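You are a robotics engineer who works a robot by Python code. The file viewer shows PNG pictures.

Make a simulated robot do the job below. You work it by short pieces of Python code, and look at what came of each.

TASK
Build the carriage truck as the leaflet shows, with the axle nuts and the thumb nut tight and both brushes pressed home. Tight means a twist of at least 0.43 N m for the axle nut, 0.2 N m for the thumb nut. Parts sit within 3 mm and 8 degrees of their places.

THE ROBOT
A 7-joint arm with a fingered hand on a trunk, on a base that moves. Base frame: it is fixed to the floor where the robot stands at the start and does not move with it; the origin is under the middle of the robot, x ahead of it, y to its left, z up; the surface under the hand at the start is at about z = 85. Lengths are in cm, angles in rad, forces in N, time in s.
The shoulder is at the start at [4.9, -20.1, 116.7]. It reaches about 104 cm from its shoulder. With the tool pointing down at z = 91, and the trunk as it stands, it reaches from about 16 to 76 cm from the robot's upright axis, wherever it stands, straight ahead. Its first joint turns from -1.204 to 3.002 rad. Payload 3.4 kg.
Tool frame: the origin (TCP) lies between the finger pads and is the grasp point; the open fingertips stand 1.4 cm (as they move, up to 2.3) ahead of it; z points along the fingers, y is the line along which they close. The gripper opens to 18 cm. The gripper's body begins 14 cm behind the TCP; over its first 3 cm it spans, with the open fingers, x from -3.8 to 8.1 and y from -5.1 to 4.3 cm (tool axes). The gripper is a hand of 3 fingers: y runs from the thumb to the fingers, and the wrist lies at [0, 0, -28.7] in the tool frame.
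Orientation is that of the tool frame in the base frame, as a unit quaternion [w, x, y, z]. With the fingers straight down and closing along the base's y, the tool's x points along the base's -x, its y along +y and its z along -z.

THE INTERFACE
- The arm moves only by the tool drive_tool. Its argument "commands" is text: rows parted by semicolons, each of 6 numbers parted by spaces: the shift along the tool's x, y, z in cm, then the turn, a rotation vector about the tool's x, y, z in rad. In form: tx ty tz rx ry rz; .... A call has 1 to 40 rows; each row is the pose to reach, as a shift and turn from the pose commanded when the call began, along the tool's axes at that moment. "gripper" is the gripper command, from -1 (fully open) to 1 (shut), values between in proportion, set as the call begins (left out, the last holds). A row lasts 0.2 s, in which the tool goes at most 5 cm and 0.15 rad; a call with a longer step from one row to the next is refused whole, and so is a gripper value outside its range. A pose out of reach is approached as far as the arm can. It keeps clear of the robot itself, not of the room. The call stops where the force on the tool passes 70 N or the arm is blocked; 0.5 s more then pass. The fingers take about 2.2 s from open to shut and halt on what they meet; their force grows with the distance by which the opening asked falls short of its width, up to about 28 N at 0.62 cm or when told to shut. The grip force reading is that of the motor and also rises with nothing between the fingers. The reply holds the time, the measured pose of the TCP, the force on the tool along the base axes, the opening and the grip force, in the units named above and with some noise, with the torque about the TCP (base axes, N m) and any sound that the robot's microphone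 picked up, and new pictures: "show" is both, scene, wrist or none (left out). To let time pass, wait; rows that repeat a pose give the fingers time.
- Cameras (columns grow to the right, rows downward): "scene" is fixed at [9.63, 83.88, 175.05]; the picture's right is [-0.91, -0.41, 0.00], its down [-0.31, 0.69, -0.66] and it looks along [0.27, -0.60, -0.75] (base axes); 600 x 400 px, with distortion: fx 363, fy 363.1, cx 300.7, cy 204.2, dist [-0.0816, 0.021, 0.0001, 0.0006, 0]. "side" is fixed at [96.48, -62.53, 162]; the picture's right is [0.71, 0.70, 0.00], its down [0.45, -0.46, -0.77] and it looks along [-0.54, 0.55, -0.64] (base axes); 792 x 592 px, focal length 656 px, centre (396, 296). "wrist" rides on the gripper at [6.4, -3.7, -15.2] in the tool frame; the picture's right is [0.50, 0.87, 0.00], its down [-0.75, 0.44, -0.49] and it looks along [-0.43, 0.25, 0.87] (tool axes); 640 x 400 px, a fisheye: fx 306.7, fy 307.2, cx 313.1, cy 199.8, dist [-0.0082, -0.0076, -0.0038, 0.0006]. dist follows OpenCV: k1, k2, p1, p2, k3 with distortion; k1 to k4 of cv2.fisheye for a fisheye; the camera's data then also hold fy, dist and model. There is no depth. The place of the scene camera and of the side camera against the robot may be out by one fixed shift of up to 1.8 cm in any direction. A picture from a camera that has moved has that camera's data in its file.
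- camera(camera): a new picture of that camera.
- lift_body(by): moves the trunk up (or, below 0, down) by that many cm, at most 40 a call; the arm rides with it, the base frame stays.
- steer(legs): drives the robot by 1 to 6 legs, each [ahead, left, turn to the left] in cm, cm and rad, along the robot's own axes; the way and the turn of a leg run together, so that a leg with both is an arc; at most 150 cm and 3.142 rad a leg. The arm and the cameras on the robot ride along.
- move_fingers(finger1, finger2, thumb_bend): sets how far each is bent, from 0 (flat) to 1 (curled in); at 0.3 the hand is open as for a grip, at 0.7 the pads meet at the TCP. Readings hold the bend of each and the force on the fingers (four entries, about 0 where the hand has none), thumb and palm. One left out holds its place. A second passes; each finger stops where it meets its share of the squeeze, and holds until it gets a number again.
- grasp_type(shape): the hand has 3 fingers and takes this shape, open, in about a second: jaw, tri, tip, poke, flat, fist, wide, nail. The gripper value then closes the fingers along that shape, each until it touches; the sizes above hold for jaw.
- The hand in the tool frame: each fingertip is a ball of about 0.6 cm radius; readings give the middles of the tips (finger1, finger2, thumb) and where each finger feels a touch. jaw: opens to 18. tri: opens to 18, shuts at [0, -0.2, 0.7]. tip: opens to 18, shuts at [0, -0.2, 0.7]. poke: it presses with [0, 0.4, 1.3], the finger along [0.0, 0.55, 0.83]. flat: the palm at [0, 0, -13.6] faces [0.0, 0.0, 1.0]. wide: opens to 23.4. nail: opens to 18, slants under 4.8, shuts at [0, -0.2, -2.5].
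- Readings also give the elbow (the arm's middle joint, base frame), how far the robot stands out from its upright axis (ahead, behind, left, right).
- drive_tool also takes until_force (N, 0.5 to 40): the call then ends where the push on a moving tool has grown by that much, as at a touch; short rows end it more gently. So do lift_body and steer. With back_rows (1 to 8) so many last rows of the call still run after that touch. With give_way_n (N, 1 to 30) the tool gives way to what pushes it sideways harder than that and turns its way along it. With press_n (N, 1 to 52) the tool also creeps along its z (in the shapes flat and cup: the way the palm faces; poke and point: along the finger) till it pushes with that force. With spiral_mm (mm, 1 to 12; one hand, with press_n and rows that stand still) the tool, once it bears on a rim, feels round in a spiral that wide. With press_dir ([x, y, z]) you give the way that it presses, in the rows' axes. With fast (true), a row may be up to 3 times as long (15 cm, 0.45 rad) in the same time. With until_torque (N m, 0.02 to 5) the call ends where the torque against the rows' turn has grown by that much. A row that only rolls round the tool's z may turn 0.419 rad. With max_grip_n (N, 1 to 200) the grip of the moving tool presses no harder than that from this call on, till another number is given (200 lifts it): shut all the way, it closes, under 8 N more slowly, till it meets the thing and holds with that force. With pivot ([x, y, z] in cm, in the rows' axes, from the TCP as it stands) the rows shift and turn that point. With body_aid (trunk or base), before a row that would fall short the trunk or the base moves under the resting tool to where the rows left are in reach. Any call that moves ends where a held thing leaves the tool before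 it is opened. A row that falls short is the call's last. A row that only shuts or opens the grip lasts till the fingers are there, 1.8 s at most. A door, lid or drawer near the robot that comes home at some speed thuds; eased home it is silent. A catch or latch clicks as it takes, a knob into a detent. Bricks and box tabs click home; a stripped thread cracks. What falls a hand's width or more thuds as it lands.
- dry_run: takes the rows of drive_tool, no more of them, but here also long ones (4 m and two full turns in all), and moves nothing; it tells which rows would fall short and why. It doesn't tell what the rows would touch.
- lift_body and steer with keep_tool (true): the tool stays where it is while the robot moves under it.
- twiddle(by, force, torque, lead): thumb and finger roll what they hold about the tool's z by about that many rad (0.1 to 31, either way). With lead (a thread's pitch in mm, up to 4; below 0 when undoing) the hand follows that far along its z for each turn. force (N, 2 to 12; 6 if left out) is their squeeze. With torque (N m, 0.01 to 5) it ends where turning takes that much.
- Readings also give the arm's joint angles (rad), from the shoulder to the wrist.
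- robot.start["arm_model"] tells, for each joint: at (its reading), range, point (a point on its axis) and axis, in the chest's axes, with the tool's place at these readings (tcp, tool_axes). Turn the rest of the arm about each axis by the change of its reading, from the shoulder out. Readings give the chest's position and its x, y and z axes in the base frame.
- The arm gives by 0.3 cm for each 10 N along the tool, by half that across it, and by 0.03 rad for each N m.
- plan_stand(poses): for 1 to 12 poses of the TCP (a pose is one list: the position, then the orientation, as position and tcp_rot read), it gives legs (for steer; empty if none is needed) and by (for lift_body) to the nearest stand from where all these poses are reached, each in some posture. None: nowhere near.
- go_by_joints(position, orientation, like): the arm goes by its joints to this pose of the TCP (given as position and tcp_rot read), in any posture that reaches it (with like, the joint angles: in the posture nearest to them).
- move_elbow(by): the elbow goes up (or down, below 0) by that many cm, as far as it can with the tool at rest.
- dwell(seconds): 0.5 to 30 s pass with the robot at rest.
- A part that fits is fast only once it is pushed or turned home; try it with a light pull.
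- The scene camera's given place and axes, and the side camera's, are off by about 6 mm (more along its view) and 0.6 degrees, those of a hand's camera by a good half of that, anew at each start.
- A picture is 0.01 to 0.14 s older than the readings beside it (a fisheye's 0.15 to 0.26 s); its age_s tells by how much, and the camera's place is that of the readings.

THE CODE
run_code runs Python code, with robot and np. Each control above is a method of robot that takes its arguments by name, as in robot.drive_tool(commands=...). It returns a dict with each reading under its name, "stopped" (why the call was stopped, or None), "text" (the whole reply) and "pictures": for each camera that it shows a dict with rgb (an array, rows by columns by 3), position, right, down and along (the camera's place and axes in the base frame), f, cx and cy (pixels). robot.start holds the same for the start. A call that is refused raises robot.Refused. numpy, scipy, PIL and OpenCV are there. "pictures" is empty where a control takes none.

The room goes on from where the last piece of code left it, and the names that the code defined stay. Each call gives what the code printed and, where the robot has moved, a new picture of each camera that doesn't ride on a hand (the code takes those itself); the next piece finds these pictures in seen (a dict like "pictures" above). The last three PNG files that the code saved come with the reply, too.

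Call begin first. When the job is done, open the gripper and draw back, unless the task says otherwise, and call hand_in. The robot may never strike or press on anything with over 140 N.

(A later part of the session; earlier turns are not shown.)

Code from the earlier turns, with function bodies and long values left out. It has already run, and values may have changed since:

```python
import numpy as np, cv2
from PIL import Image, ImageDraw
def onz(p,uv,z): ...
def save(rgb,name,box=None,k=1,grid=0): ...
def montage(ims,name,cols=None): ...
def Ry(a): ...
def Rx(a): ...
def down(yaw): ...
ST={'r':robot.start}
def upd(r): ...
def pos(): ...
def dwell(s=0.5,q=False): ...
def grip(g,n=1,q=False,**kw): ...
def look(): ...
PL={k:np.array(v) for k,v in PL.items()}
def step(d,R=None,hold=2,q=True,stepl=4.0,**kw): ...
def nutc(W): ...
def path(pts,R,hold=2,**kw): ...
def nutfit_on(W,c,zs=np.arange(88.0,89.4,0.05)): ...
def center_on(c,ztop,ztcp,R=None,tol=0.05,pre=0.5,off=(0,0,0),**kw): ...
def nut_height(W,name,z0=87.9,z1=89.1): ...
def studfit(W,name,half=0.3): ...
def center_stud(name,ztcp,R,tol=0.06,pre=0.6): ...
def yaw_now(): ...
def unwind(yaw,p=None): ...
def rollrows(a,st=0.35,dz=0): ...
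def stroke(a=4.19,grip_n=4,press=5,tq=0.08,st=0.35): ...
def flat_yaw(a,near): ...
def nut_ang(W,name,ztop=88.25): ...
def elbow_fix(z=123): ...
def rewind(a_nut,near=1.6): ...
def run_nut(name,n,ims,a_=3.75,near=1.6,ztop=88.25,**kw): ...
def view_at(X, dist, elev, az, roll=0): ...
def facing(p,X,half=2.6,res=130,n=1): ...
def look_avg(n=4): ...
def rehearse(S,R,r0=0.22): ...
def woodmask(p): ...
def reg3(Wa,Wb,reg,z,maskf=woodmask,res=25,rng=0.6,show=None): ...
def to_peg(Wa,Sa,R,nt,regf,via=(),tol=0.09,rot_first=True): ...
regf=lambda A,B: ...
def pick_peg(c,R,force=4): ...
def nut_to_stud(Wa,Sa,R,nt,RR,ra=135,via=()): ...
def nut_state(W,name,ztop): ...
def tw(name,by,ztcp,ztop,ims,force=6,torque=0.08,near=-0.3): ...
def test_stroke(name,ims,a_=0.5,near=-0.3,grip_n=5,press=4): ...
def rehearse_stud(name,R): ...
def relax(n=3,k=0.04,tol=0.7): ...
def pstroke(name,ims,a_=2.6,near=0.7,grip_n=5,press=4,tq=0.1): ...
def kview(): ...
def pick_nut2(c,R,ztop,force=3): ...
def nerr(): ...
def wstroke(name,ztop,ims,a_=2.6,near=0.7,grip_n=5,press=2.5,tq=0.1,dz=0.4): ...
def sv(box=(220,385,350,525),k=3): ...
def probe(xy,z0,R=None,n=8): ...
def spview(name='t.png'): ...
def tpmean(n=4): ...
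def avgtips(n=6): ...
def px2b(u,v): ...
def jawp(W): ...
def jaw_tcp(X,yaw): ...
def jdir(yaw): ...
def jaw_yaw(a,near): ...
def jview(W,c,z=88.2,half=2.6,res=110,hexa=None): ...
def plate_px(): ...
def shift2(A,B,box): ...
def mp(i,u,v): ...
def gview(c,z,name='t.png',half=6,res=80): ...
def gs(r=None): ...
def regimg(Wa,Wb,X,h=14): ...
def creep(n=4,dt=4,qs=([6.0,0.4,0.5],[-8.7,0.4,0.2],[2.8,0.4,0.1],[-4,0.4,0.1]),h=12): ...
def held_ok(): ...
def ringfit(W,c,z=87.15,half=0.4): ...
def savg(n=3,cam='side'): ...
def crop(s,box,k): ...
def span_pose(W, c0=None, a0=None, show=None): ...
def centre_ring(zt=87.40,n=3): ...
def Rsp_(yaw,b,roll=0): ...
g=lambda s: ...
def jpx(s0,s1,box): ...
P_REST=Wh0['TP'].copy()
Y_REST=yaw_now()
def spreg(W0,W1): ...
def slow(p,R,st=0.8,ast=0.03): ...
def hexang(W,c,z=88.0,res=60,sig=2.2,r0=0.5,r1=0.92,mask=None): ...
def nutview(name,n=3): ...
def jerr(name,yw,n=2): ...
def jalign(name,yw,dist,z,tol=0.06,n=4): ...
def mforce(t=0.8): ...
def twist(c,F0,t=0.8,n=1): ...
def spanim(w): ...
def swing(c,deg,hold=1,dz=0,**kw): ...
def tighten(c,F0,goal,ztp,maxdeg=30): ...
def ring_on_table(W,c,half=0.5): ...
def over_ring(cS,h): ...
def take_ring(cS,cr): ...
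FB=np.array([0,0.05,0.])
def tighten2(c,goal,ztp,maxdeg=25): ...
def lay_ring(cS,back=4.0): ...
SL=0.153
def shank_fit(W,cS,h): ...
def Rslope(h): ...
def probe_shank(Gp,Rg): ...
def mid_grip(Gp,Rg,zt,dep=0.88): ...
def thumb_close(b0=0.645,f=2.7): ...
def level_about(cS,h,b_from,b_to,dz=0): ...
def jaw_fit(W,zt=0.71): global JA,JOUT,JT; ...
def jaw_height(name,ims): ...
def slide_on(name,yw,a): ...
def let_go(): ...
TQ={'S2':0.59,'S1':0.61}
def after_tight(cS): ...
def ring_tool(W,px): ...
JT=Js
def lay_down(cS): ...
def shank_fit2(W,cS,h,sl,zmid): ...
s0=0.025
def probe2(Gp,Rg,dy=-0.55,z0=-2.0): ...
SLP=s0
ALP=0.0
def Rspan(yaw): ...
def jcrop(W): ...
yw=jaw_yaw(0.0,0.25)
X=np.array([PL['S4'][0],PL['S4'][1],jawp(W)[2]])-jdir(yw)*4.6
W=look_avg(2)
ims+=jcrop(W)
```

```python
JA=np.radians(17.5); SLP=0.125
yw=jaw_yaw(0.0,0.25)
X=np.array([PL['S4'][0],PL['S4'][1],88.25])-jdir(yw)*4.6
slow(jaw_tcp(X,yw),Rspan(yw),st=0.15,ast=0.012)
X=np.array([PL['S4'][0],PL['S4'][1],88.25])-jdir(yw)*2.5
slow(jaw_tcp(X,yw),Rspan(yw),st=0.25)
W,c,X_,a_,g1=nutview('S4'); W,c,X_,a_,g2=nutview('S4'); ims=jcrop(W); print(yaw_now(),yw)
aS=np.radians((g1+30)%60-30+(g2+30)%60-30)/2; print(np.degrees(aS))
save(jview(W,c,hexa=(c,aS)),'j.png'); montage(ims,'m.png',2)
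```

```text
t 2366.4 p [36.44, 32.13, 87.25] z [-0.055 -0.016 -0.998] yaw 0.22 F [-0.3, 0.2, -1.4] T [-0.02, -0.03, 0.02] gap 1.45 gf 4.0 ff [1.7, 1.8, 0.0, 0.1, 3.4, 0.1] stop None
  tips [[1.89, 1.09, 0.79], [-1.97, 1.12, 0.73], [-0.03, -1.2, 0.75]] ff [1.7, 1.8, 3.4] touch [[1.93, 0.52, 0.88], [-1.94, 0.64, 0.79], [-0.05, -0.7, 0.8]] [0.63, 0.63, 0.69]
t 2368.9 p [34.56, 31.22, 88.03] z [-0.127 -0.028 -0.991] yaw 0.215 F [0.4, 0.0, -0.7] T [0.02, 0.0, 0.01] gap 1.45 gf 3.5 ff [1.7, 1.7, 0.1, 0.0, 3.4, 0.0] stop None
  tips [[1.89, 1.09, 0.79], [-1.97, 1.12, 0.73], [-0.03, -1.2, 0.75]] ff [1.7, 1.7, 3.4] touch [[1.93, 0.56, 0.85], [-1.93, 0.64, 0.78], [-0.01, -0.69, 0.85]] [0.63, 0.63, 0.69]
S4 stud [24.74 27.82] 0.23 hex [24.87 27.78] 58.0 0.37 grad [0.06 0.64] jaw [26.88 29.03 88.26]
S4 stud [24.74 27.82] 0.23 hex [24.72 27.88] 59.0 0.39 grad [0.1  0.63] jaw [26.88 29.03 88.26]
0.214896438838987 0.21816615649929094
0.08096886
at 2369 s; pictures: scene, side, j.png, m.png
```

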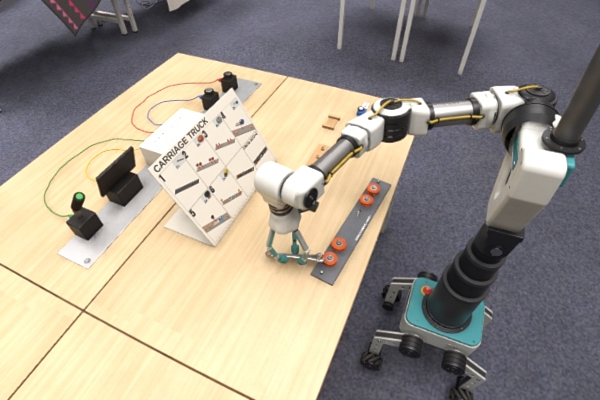

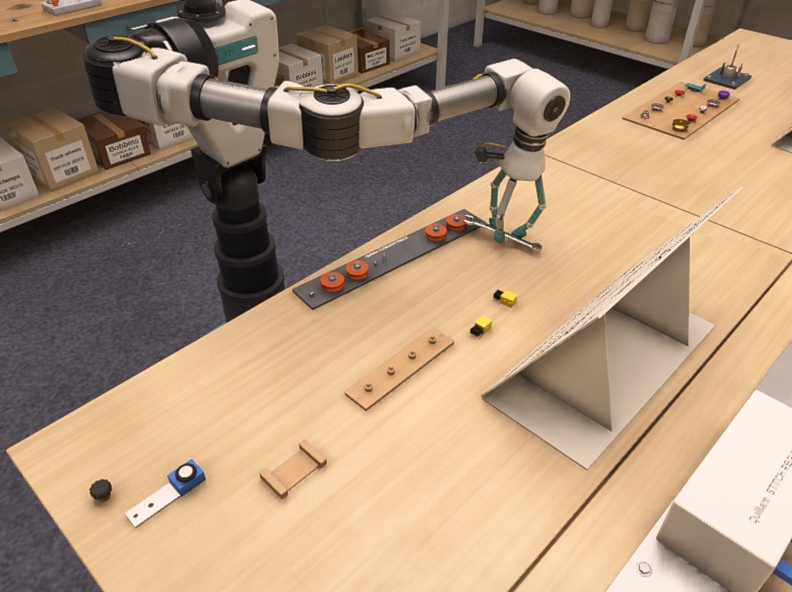

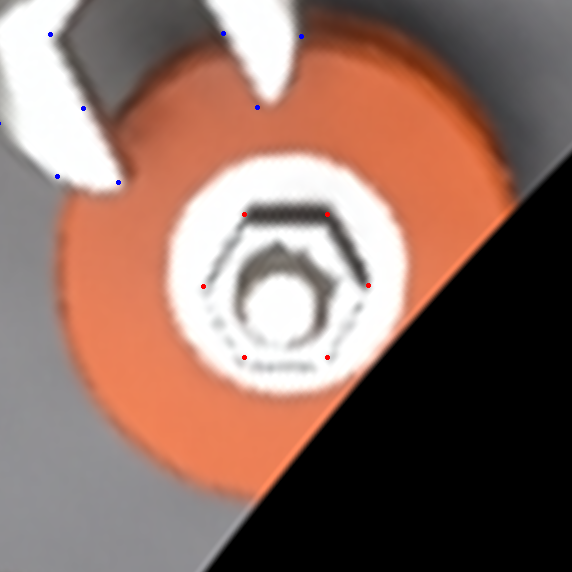

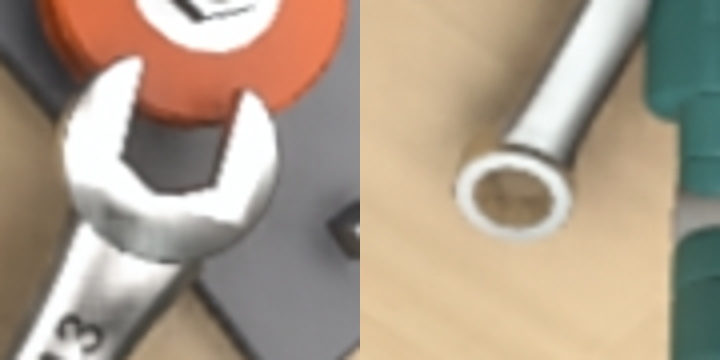

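```python
yw=0.232
W,c=jalign('S4',yw,1.8,88.0)
W,c,ea,el,jz,sc=jerr('S4',yw); print(ea,el,jz,sc); gs(); print(mforce())
save(jview(W,c,hexa=(c,aS)),'j.png')
```

```text
along 2.44 lat -0.05 z 88.26 yaw 1.0 0.23
  along 1.81 lat 0.03 z 88.09 yaw 0.1 0.25
  along 1.8 lat 0.15 z 88.08 yaw 0.1 0.24
  along 1.83 lat 0.01 z 87.94 yaw 0.2 0.22
1.827436009607827 0.010827927564579003 87.93565821272014 0.22486422891824212
  tips [[1.89, 1.09, 0.79], [-1.97, 1.12, 0.73], [-0.03, -1.2, 0.75]] ff [1.7, 1.8, 3.5] touch [[1.86, 0.58, 0.82], [-1.88, 0.6, 0.79], [0.05, -0.71, 0.79]] [0.63, 0.63, 0.69]
(array([-0.13,  0.23, -0.8 ]), array([ 0.  , -0.04,  0.01]))
at 2373 s; pictures: scene, side, j.png
```

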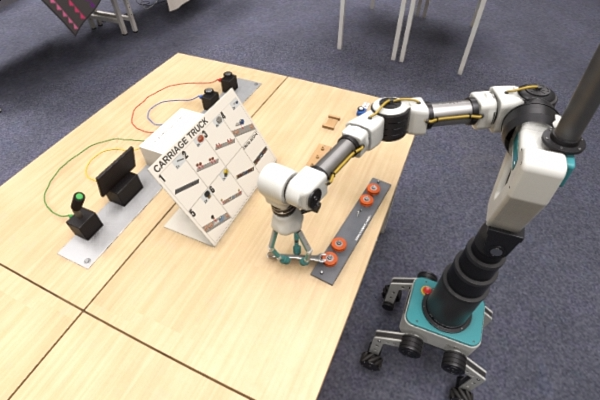

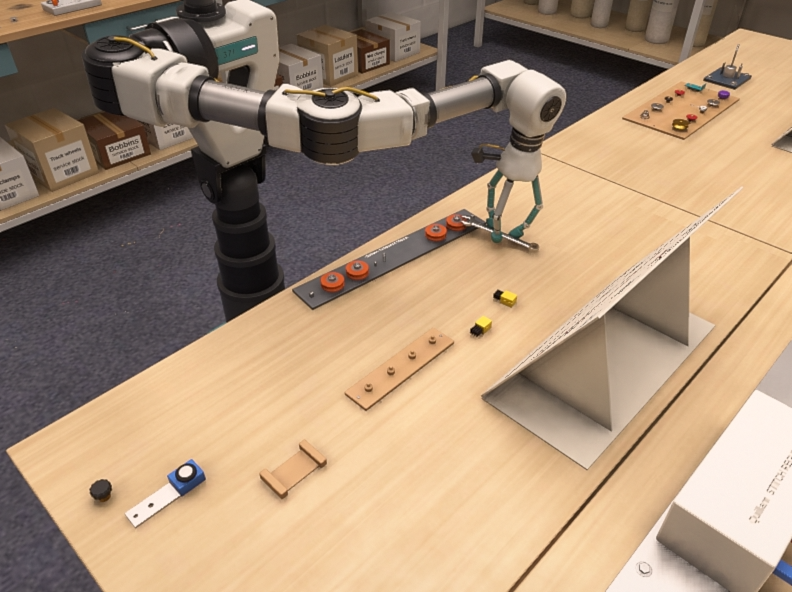

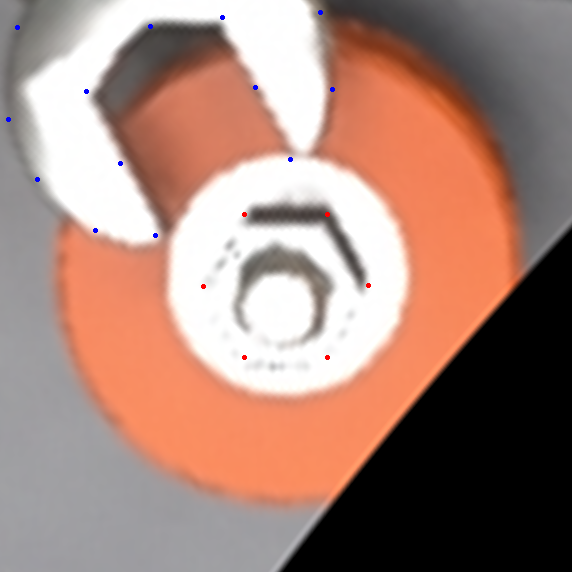

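```python
W,cS,ea=slide_on('S4',yw,aS); Image.fromarray(W['rgb'].astype(np.uint8)).save('w.png')
```

```text
along 1.84 lat -0.02 z 87.91 F [-0.3 -0.5 -0.7] 0.24
 along 1.36 lat 0.0 z 87.85 F [ 0.3 -0.2 -0.7] 0.23
 along 0.97 lat 0.02 z 87.86 F [-0.2  0.1 -0.3] 0.26
 along 0.45 lat 0.03 z 87.87 F [-0.4  0.  -0.3] 0.25
 along 0.02 lat 0.03 z 87.81 F [ 0.  -0.   0.2] 0.24
  tips [[1.89, 1.09, 0.79], [-1.97, 1.12, 0.73], [-0.03, -1.2, 0.75]] ff [1.8, 1.8, 3.7] touch [[1.95, 0.55, 0.84], [-1.91, 0.59, 0.74], [-0.01, -0.82, 0.83]] [0.63, 0.63, 0.68]
at 2385 s; pictures: scene, side, j.png, w.png
```

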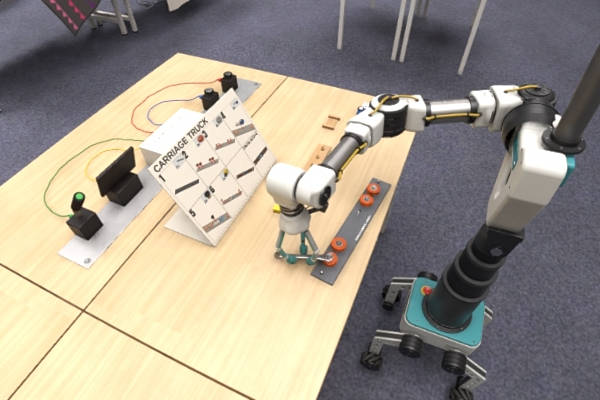

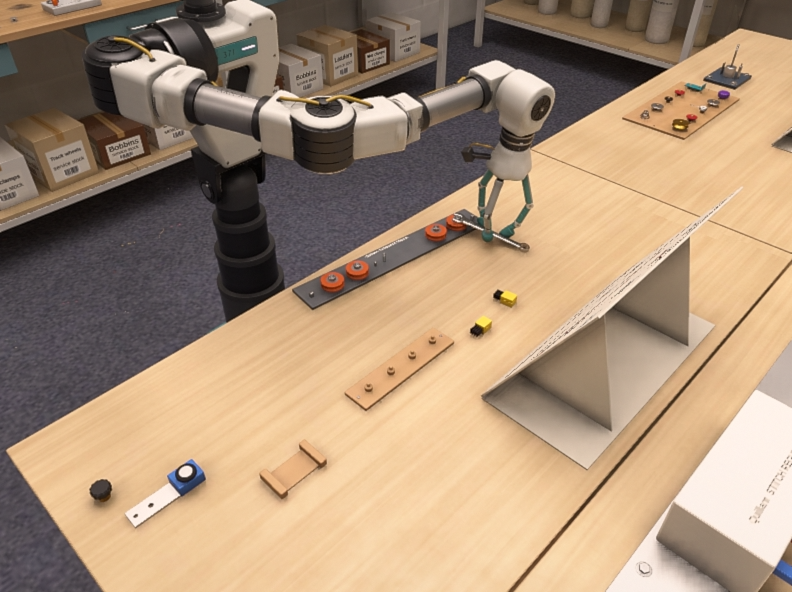

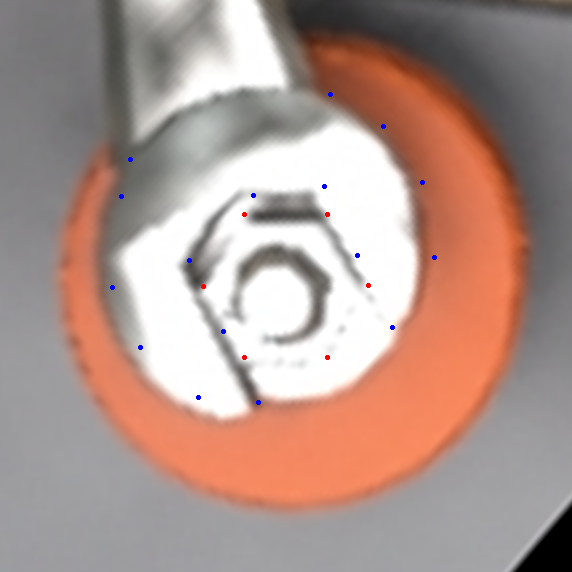

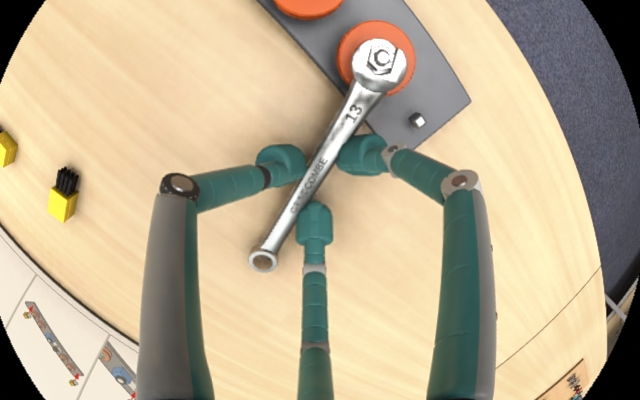

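```python
step(jdir(yw)*0.1,stepl=0.04,until_force=2.2); gs()
r=level_about(cS,yw,0,0.015,dz=0.0); gs(); print(mforce())
W=look(); rp=np.array(onz(W,(263,262),86.1)).reshape(3); h=np.arctan2(rp[1]-cS[1],rp[0]-cS[0]); print(rp,np.degrees(h),np.linalg.norm((rp-cS)[:2]))
let_go()
W,cr,im=over_ring(cS,h); save(im,'r.png'); save(crop(savg(),(430,195,550,265),8),'s.png')
```

```text
tips [[1.89, 1.09, 0.79], [-1.97, 1.12, 0.73], [-0.03, -1.2, 0.75]] ff [1.9, 1.6, 3.6] touch [[1.95, 0.61, 0.75], [-1.92, 0.57, 0.69], [0.05, -0.67, 0.77]] [0.63, 0.63, 0.68]
t 2389.6 p [32.46, 30.08, 87.5] z [-0.129 -0.027 -0.991] yaw 0.231 F [0.4, 0.0, -0.7] T [0.0, -0.03, -0.01] gap 1.43 gf 3.2 ff [1.9, 1.9, 0.1, 0.0, 3.7, 0.1] stop None
  tips [[1.76, 1.1, 0.81], [-1.97, 1.12, 0.73], [-0.03, -1.2, 0.75]] ff [1.9, 1.9, 3.7] touch [[1.82, 0.53, 0.82], [-1.85, 0.5, 0.83], [-0.01, -0.73, 0.82]] [0.63, 0.63, 0.68]
(array([-0.27,  0.39,  0.06]), array([-0.02,  0.01, -0.03]))
[39.467 31.784 86.1  ] 15.081003014184406 15.2155652120982
  tips [[1.86, 1.15, 0.8], [-1.89, 1.05, 0.78], [0.03, -2.29, 0.79]] ff [0.2, 0.0, 0.0] touch None [0.63, 0.63, 0.63]
  tips [[2.28, 1.37, 0.86], [-2.23, 1.31, 0.75], [0.03, -2.29, 0.79]] ff [0.0, 0.1, 0.0] touch None [0.61, 0.61, 0.63]
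t 2396.5 p [32.32, 30.11, 90.17] z [-0.129 -0.027 -0.991] yaw 0.231 F [-0.6, -0.6, 0.4] T [-0.01, -0.01, -0.01] gap 2.73 gf 0.1 ff [0.0, 0.0, 0.0, 0.1, 0.1, 0.1] stop None
[39.374 31.759 86.12 ] [39.441 31.709 86.12 ] 0.16188258492636978
at 2399 s; pictures: scene, side, r.png, s.png
```

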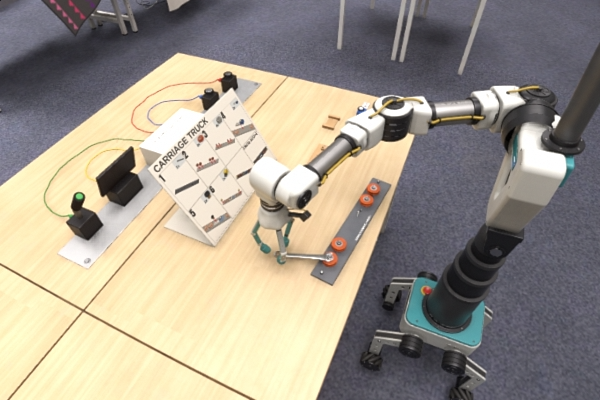

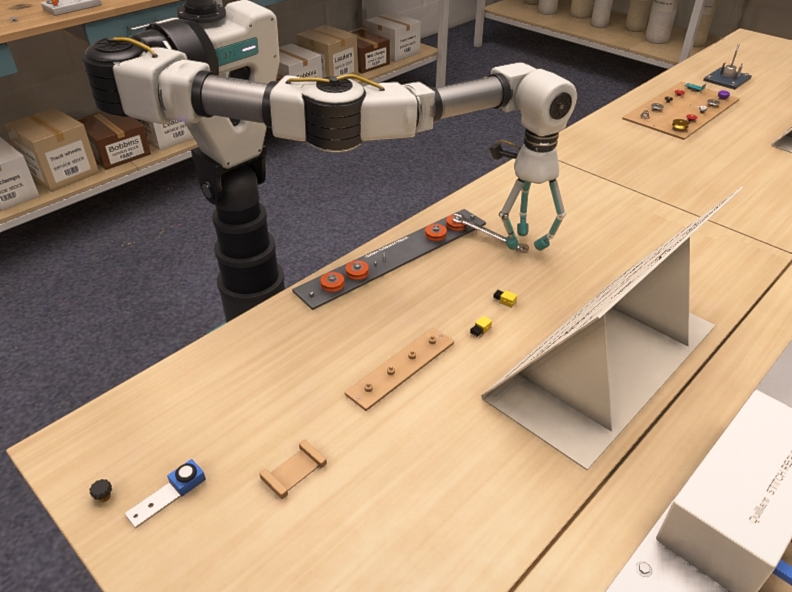

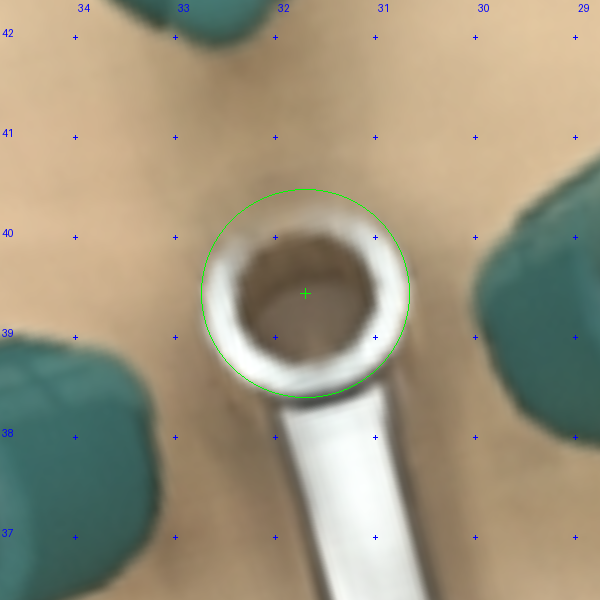

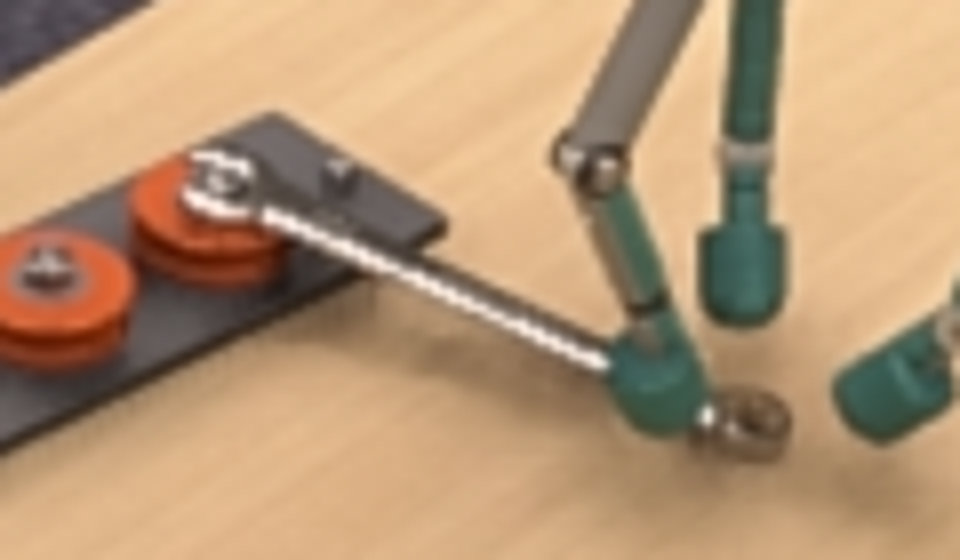

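```python
s0_=savg()
u=take_ring(cS,cr); print(twist(cS,FB))
if held_ok():
    H=tighten2(cS,0.6,88.65,maxdeg=25)
s1_=savg(); montage([crop(s0_,(280,195,540,320),4),crop(s1_,(280,195,540,320),4)],'s.png',1)
```

```text
ring [39.44 31.71 86.12] 0.16 [-0.03 -0.12 -1.21]
  ring [39.59 31.68 86.12] 0.18 [ 0.14  0.08 -0.7 ]
  ring [39.54 31.69 86.12] 0.19 [-0.16  0.02  0.09]
  tips [[1.31, 0.8, 0.61], [-1.15, 0.64, 0.7], [0.09, -1.58, 0.63]] ff [6.3, 5.3, 6.8] touch [[0.95, 0.5, 0.79], [-0.88, 0.45, 0.57], [0.05, -1.11, 0.65]] [0.66, 0.67, 0.65]
t 2409.4 p [39.31, 31.7, 88.02] z [ 0.002 -0.    -1.   ] yaw -0.263 F [2.1, 1.1, -0.7] T [-0.01, -0.09, 0.02] gap 1.85 gf 7.4 ff [6.3, 7.1, 0.1, 0.0, 6.9, 0.0] stop stopped in row 15: the force on the tool changed by as much as was asked; the commanded pose now lies on the row's line, as far along as the tool got
  tips [[1.21, 0.7, 0.7], [-1.29, 0.73, 0.69], [0.09, -1.58, 0.63]] ff [6.3, 7.1, 6.9] touch [[0.9, 0.42, 0.65], [-0.96, 0.5, 0.72], [0.01, -1.1, 0.71]] [0.66, 0.66, 0.65]
(np.float64(-0.04862899999999999), np.float64(-0.02), array([ 2.1 ,  0.36, -1.17]))
1.4 h 13.5 z 87.97 tau 0.041 Tz -0.0 Fr 1.9 F [ 1.8  0.7 -0.7] ff [5.8, 7.2, 6.9] [0.74, 0.67, 0.78] None None
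2.8 h 12.3 z 87.94 tau 0.073 Tz -0.02 Fr 1.5 F [ 1.3  0.9 -0.5] ff [6.4, 6.6, 6.5] [0.75, 0.68, 0.73] None None
4.2 h 11.1 z 87.92 tau 0.065 Tz -0.01 Fr 2.1 F [ 1.9  0.9 -0.6] ff [6.6, 7.5, 7.2] [0.71, 0.66, 0.64] None None
5.6 h 9.4 z 88.11 tau 0.171 Tz -0.01 Fr 0.8 F [ 0.6  1.3 -0.6] ff [7.1, 6.4, 6.3] [0.74, 0.75, 0.71] None None
7.0 h 8.0 z 88.16 tau 0.237 Tz 0.01 Fr 2.0 F [ 1.7  1.8 -0.8] ff [6.7, 7.2, 6.2] [0.69, 0.67, 0.7] None None
8.4 h 7.2 z 88.22 tau 0.275 Tz 0.0 Fr 1.1 F [ 0.8  1.9 -0.6] ff [7.0, 7.0, 6.0] [0.73, 0.75, 0.71] None None
9.8 h 5.3 z 88.3 tau 0.269 Tz -0.0 Fr 0.4 F [ 0.1  1.8 -0.8] ff [6.7, 6.2, 5.5] [0.78, 0.75, 0.65] None None
11.2 h 3.9 z 88.42 tau 0.355 Tz 0.0 Fr 0.7 F [ 0.4  2.4 -0.6] ff [6.8, 6.4, 5.5] [0.82, 0.74, 0.63] None None
12.1 h 3.2 z 88.38 tau 0.377 Tz -0.01 Fr -0.6 F [-0.8  2.5 -0.6] ff [7.3, 5.9, 5.5] [0.74, 0.68, 0.65] None None
13.0 h 1.6 z 88.45 tau 0.401 Tz -0.01 Fr 1.2 F [ 1.1  2.8 -1. ] ff [7.5, 6.8, 5.2] [0.69, 0.76, 0.7] None None
13.9 h 1.0 z 88.59 tau 0.415 Tz -0.0 Fr 1.6 F [ 1.5  2.8 -0.8] ff [7.4, 7.1, 5.2] [0.65, 0.75, 0.71] None None
14.8 h 0.8 z 88.42 tau 0.421 Tz -0.02 Fr 1.0 F [ 0.9  2.9 -1. ] ff [7.6, 6.5, 5.1] [0.71, 0.73, 0.74] None None
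15.7 h -0.4 z 88.57 tau 0.472 Tz 0.0 Fr 0.1 F [ 0.1  3.1 -1.1] ff [8.1, 6.3, 5.3] [0.71, 0.67, 0.69] None None
16.6 h -1.4 z 88.53 tau 0.437 Tz 0.01 Fr 1.0 F [ 1.   2.8 -0.9] ff [7.8, 6.7, 5.6] [0.68, 0.73, 0.73] None None
17.5 h -1.9 z 88.72 tau 0.533 Tz -0.02 Fr 1.3 F [ 1.3  3.6 -1.3] ff [8.0, 6.8, 4.9] [0.7, 0.71, 0.75] None None
18.4 h -3.3 z 88.74 tau 0.579 Tz -0.01 Fr 1.8 F [ 1.9  3.8 -1.2] ff [7.9, 7.1, 4.5] [0.73, 0.67, 0.65] None None
19.3 h -3.9 z 88.67 tau 0.562 Tz -0.02 Fr 1.7 F [ 1.9  3.7 -1.2] ff [8.1, 7.0, 4.4] [0.69, 0.74, 0.74] None None
20.2 h -4.6 z 88.65 tau 0.596 Tz -0.02 Fr 1.4 F [ 1.7  3.9 -1.1] ff [8.3, 6.7, 4.7] [0.68, 0.72, 0.74] None None
21.1 h -5.2 z 88.56 tau 0.637 Tz -0.03 Fr 0.9 F [ 1.3  4.3 -0.8] ff [8.6, 6.7, 4.6] [0.67, 0.71, 0.68] None None
at 2458 s; pictures: scene, side, s.png
```

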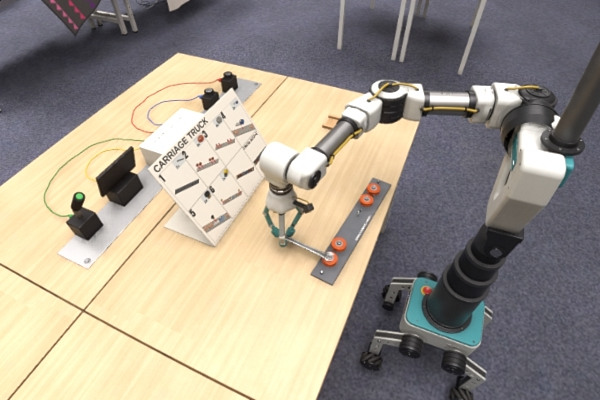

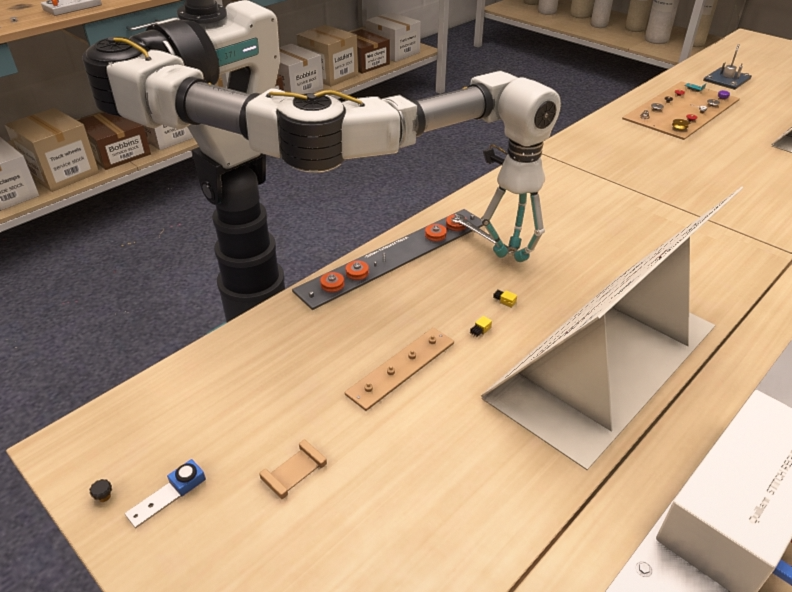

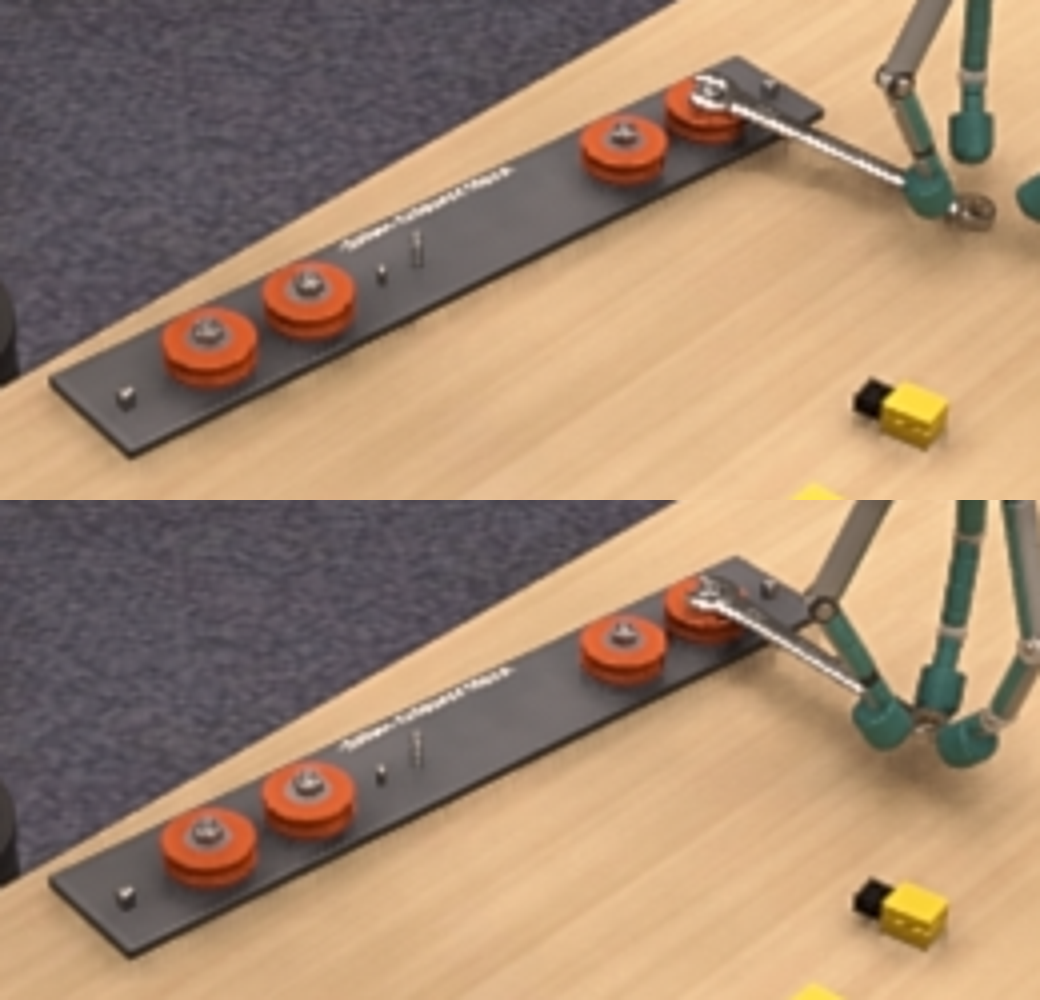

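```python
TQ['S4']=0.62
Gp,h=after_tight(cS)
```

```text
after easing (np.float64(-0.00035200000000001896), np.float64(0.0), array([ 1.17, -0.05, -0.47]))
t 2464.2 p [39.84, 27.32, 86.78] z [-0.004  0.001 -1.   ] yaw -0.561 F [-0.7, 0.3, 1.6] T [0.0, 0.04, 0.01] gap 1.78 gf 7.4 ff [5.4, 7.4, 0.0, 0.0, 7.9, 0.0] stop None
h -2.054356024964101
  shank off 0.15 da -1.2 [32.68 27.69 86.73]
at 2469 s; pictures: scene, side, sh.png, w.png
```

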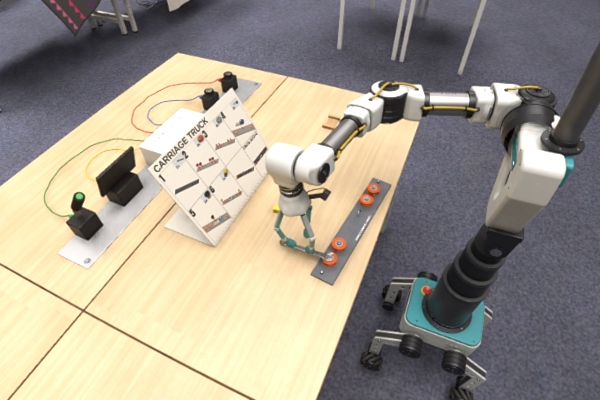

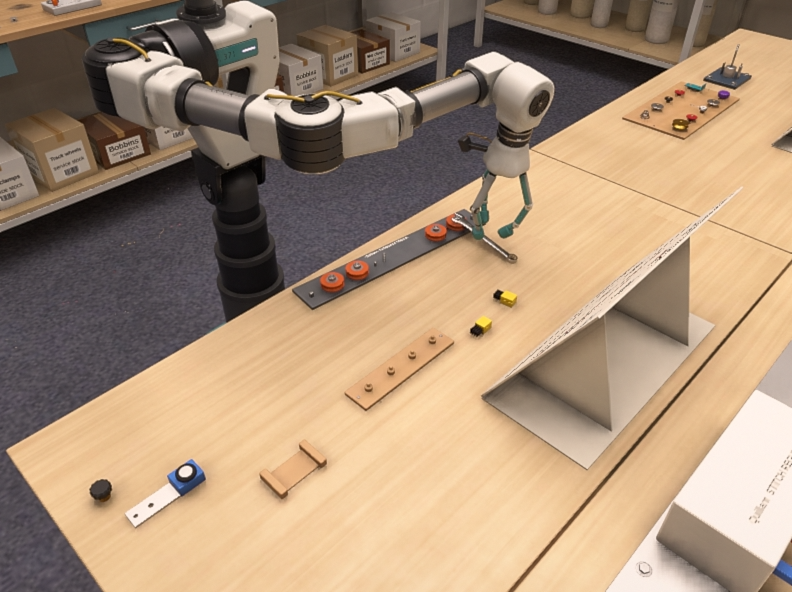

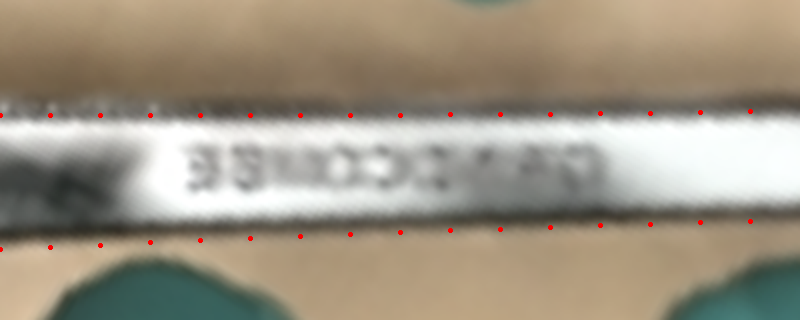

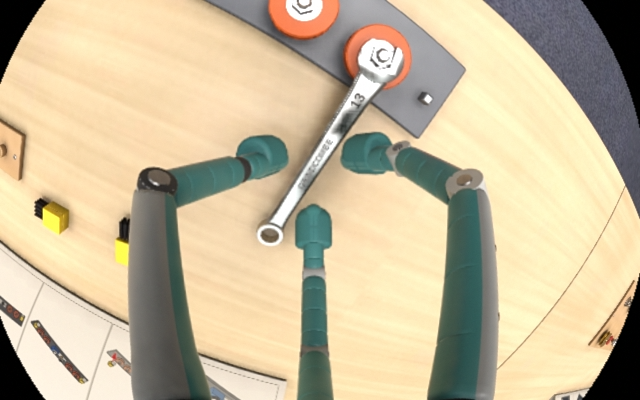

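```python
Gp=Gp+np.array([-np.sin(h),np.cos(h),0])*(-0.09); h+=0.004
Rg=Rslope(h); grip(0.9,q=True,max_grip_n=6); zt,tz=probe2(Gp,Rg)
if abs(zt+1.7)<0.2:
    pg=mid_grip(Gp,Rg,zt,dep=0.92); print((Rg.T@(tpmean(2)-pg)).round(2)); b=thumb_close(f=2.5); gs(); print(mforce())
W=look_avg(2); Image.fromarray(W['rgb'].astype(np.uint8)).save('w.png')
```

```text
[0.42, 0.44, 1.55] [0.3, 1.4, 0.0] [None, [-0.97, 0.35, 1.41], None]
   [0.14, 0.28, 1.71] [0.5, 1.4, 0.0] [[0.98, 0.28, 1.31], [-1.03, 0.27, 1.36], None]
   [0.0, -0.23, 2.15] [2.4, 0.0, 0.0] [[1.04, 0.21, 1.51], None, None]
   [-0.29, 0.15, 2.63] [2.5, 0.1, 0.0] [[1.01, 0.33, 1.49], None, None]
  TCP at touch -1.68 touch z 1.42 Fz 2.0
  err [ 0.03 -0.06  1.31]
  err [-0.06 -0.06 -0.06]
  err [-0.21  0.    0.1 ]
  err [-0.   -0.06  0.07]
  err [-0.09  0.01 -0.08]
[ 0.1  -0.08  0.07]
0.679  tips [[1.93, 1.11, 0.66], [-1.91, 1.15, 0.71], [-0.05, -1.32, 0.8]] ff [0.8, 0.3, 1.4] touch [[1.86, 0.62, 0.67], None, [0.02, -0.73, 0.77]] [0.63, 0.63, 0.68]
0.684  tips [[1.93, 1.11, 0.66], [-1.91, 1.06, 0.69], [0.08, -1.2, 0.79]] ff [1.9, 2.0, 3.9] touch [[1.96, 0.51, 0.75], [-1.9, 0.64, 0.69], [0.03, -0.65, 0.84]] [0.63, 0.63, 0.68]
  tips [[1.93, 1.11, 0.66], [-1.91, 1.06, 0.69], [0.08, -1.2, 0.79]] ff [1.9, 2.0, 3.9] touch [[1.96, 0.51, 0.75], [-1.9, 0.64, 0.69], [0.03, -0.65, 0.84]] [0.63, 0.63, 0.68]
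(array([-0.08,  0.1 ,  0.32]), array([-0.01,  0.01, -0.01]))
at 2493 s; pictures: scene, side, w.png
```

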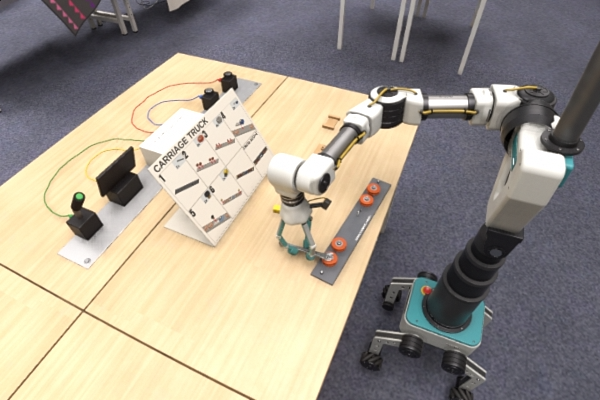

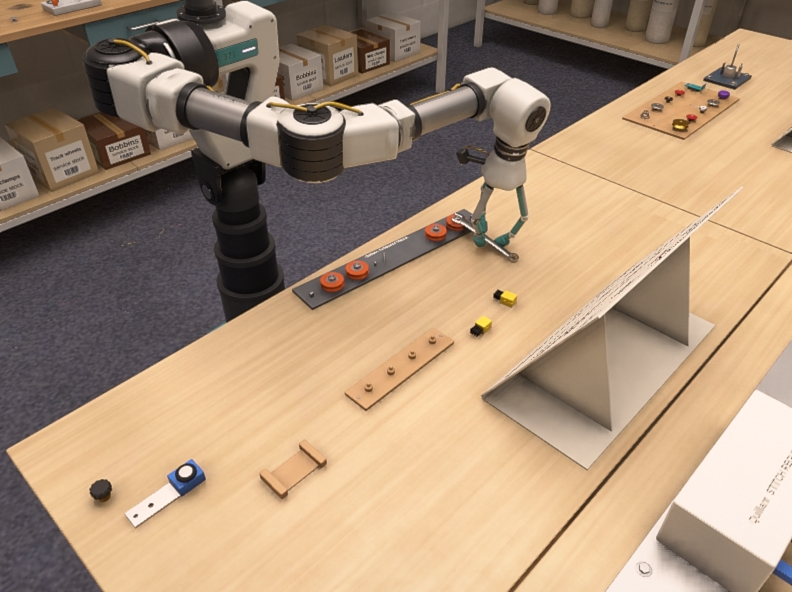

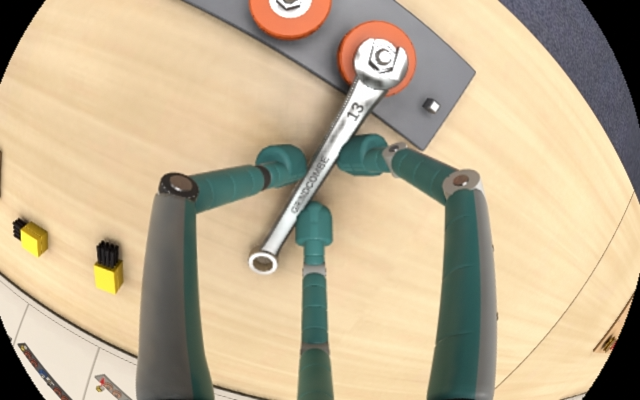

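```python
W=look_avg(2); jaw_fit(W,0.72); JA=np.radians(15.5); ims=jcrop(W)
r=level_about(cS,h,SL,SL-0.02,dz=0.1); gs(); print(mforce())
r=step(-jdir(yaw_now())*2.2,stepl=0.1,until_force=3,q=False); gs()
W=look_avg(2); ims+=jcrop(W); print(jawp(W)); _=nutview('S4',2)
if held_ok():
    r=step(-jdir(yaw_now())*2.6,stepl=0.2,until_force=3,q=False); gs()
W=look_avg(2); ims+=jcrop(W); montage(ims,'m.png',2); print(jawp(W))
```

```text
jaw fit -0.04 -0.18 th 6.0 JA 17.9 0.237
t 2496.3 p [32.92, 27.73, 87.66] z [-0.138  0.007 -0.99 ] yaw -0.048 F [-0.3, 1.1, -0.5] T [-0.02, 0.0, -0.02] gap 1.49 gf 3.6 ff [2.3, 1.7, 0.0, 0.1, 3.8, 0.1] stop None
  tips [[1.93, 1.11, 0.66], [-1.99, 1.11, 0.68], [0.08, -1.2, 0.79]] ff [2.3, 1.7, 3.8] touch [[1.88, 0.64, 0.69], [-1.91, 0.63, 0.7], [0.02, -0.65, 0.8]] [0.63, 0.63, 0.68]
(array([-0.36,  0.36, -0.51]), array([ 0.02,  0.  , -0.02]))
t 2502.1 p [34.92, 28.45, 87.76] z [-0.134  0.007 -0.991] yaw -0.05 F [-0.2, 0.9, 0.7] T [0.02, 0.0, 0.01] gap 1.49 gf 3.4 ff [1.9, 1.9, 0.0, 0.0, 3.8, 0.1] stop None
  tips [[1.93, 1.11, 0.66], [-1.99, 1.11, 0.68], [0.08, -1.2, 0.79]] ff [1.9, 1.9, 3.8] touch [[1.87, 0.63, 0.73], [-2.02, 0.57, 0.63], [-0.01, -0.71, 0.75]] [0.63, 0.63, 0.68]
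[26.945 28.424 88.126]
S4 stud [24.75 27.81] 0.21 hex [24.88 27.75] 44.0 0.35 grad [44.05  0.6 ] jaw [26.95 28.42 88.13]
t 2505.3 p [37.62, 29.0, 87.6] z [-0.138  0.007 -0.99 ] yaw -0.05 F [0.3, 0.1, -1.0] T [0.02, -0.02, 0.0] gap 1.49 gf 4.0 ff [1.8, 2.0, 0.0, 0.0, 3.8, 0.0] stop None
  tips [[1.93, 1.11, 0.66], [-1.99, 1.11, 0.68], [0.08, -1.2, 0.79]] ff [1.8, 2.0, 3.8] touch [[1.84, 0.63, 0.73], [-2.02, 0.65, 0.73], [-0.01, -0.81, 0.8]] [0.63, 0.63, 0.68]
[29.605 29.03  87.986]
at 2505 s; pictures: scene, side, m.png
```

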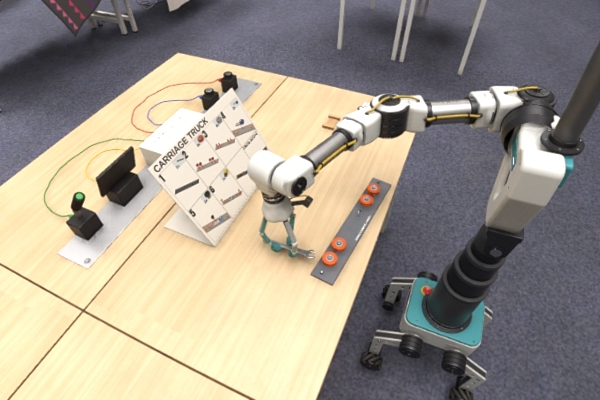

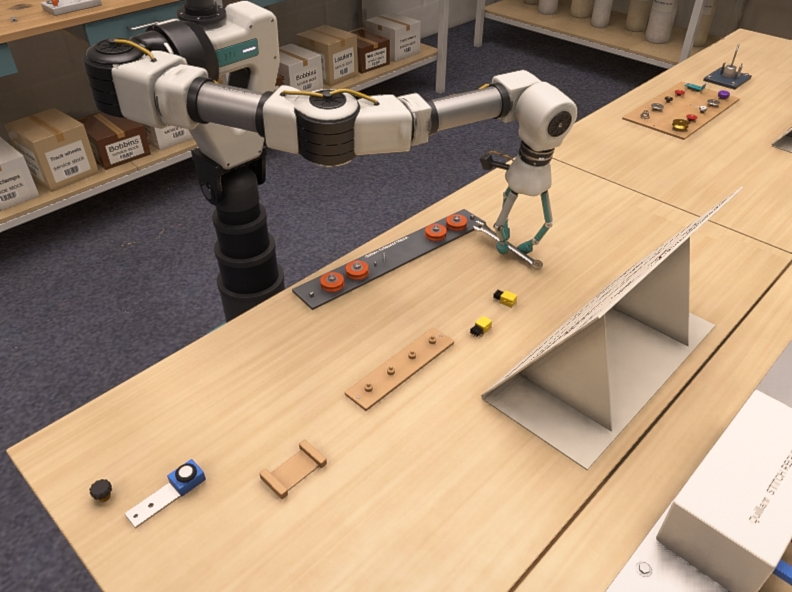

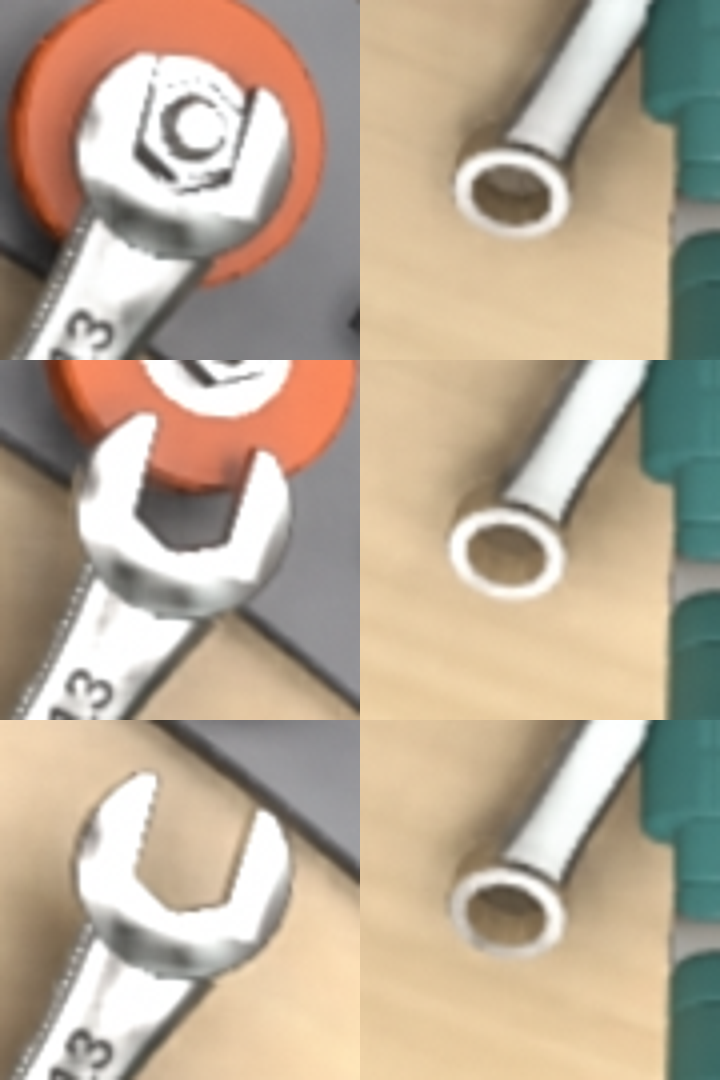

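```python
SLP=0.0; ALP=0.0
slow([38,29,87.35],Rspan(-0.05),st=0.2,ast=0.012)
slow([38,28,87.35],Rspan(1.54),st=0.5,ast=0.035)
W=look_avg(2); ims=jcrop(W)
slow([35.5,0,87.35],Rspan(1.54),st=0.8)
W=look_avg(2); ims+=jcrop(W); print(ST['r'].get('joints') or [k for k in ST['r'].keys()])
slow([37,-30,87.35],Rspan(1.54),st=0.8)
W=look_avg(2); ims+=jcrop(W); montage(ims,'m.png',2); Image.fromarray(W['rgb'].astype(np.uint8)).save('w.png'); print(P_REST,Y_REST)
```

```text
t 2508.2 p [37.85, 28.82, 87.52] z [-0.004  0.004 -1.   ] yaw -0.05 F [-0.1, 0.0, -0.7] T [0.01, 0.0, -0.03] gap 1.49 gf 3.9 ff [1.8, 1.8, 0.0, 0.1, 3.8, 0.0] stop None
  tips [[1.93, 1.11, 0.66], [-1.99, 1.11, 0.68], [0.08, -1.2, 0.79]] ff [1.8, 1.8, 3.8] touch [[1.94, 0.59, 0.67], [-1.97, 0.59, 0.75], [-0.05, -0.76, 0.83]] [0.63, 0.63, 0.68]
t 2518.5 p [37.97, 28.05, 87.23] z [-0.003 -0.006 -1.   ] yaw 1.537 F [0.3, -0.7, -0.9] T [-0.02, -0.03, 0.04] gap 1.49 gf 3.7 ff [1.9, 1.8, 0.0, 0.0, 3.8, 0.1] stop None
  tips [[1.93, 1.11, 0.66], [-1.99, 1.11, 0.68], [0.08, -1.2, 0.79]] ff [1.9, 1.8, 3.8] touch [[1.88, 0.59, 0.65], [-1.97, 0.6, 0.69], [-0.05, -0.74, 0.83]] [0.63, 0.63, 0.68]
t 2526.2 p [35.61, -0.03, 87.22] z [ 0.009  0.003 -1.   ] yaw 1.538 F [-0.4, -0.6, -0.5] T [0.01, 0.02, 0.0] gap 1.49 gf 3.6 ff [1.9, 1.8, 0.0, 0.0, 3.8, 0.0] stop None
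  tips [[1.93, 1.11, 0.66], [-1.99, 1.11, 0.68], [0.08, -1.2, 0.79]] ff [1.9, 1.8, 3.8] touch [[1.94, 0.54, 0.7], [-2.03, 0.57, 0.67], [-0.03, -0.78, 0.85]] [0.63, 0.63, 0.68]
['stopped', 'text', 'time', 'position', 'tcp_rot', 'wrist_force', 'mean force', 'wrist_torque', 'finger_gap', 'finger_force', 'shape', 'bend', 'finger forces', 'fingertips', 'touch', 'joint angles', 'elbow', "joints allow a turn about the tool's z of", 'trunk travel left (down, up)', 'robot x, y, heading', 'stands out', 'chest position', 'chest axes', 'pictures']
t 2535.4 p [36.9, -29.9, 87.29] z [-0.    -0.006 -1.   ] yaw 1.545 F [0.2, -0.1, -1.0] T [0.0, -0.01, 0.0] gap 1.49 gf 4.0 ff [1.9, 1.7, 0.1, 0.0, 3.7, 0.1] stop None
  tips [[1.93, 1.11, 0.66], [-1.99, 1.11, 0.68], [0.08, -1.2, 0.79]] ff [1.9, 1.7, 3.7] touch [[1.95, 0.56, 0.68], [-2.0, 0.66, 0.7], [0.04, -0.82, 0.85]] [0.63, 0.63, 0.68]
[ 46.599 -34.166  87.37 ] 1.5425106696030035
at 2535 s; pictures: scene, side, m.png, w.png
```

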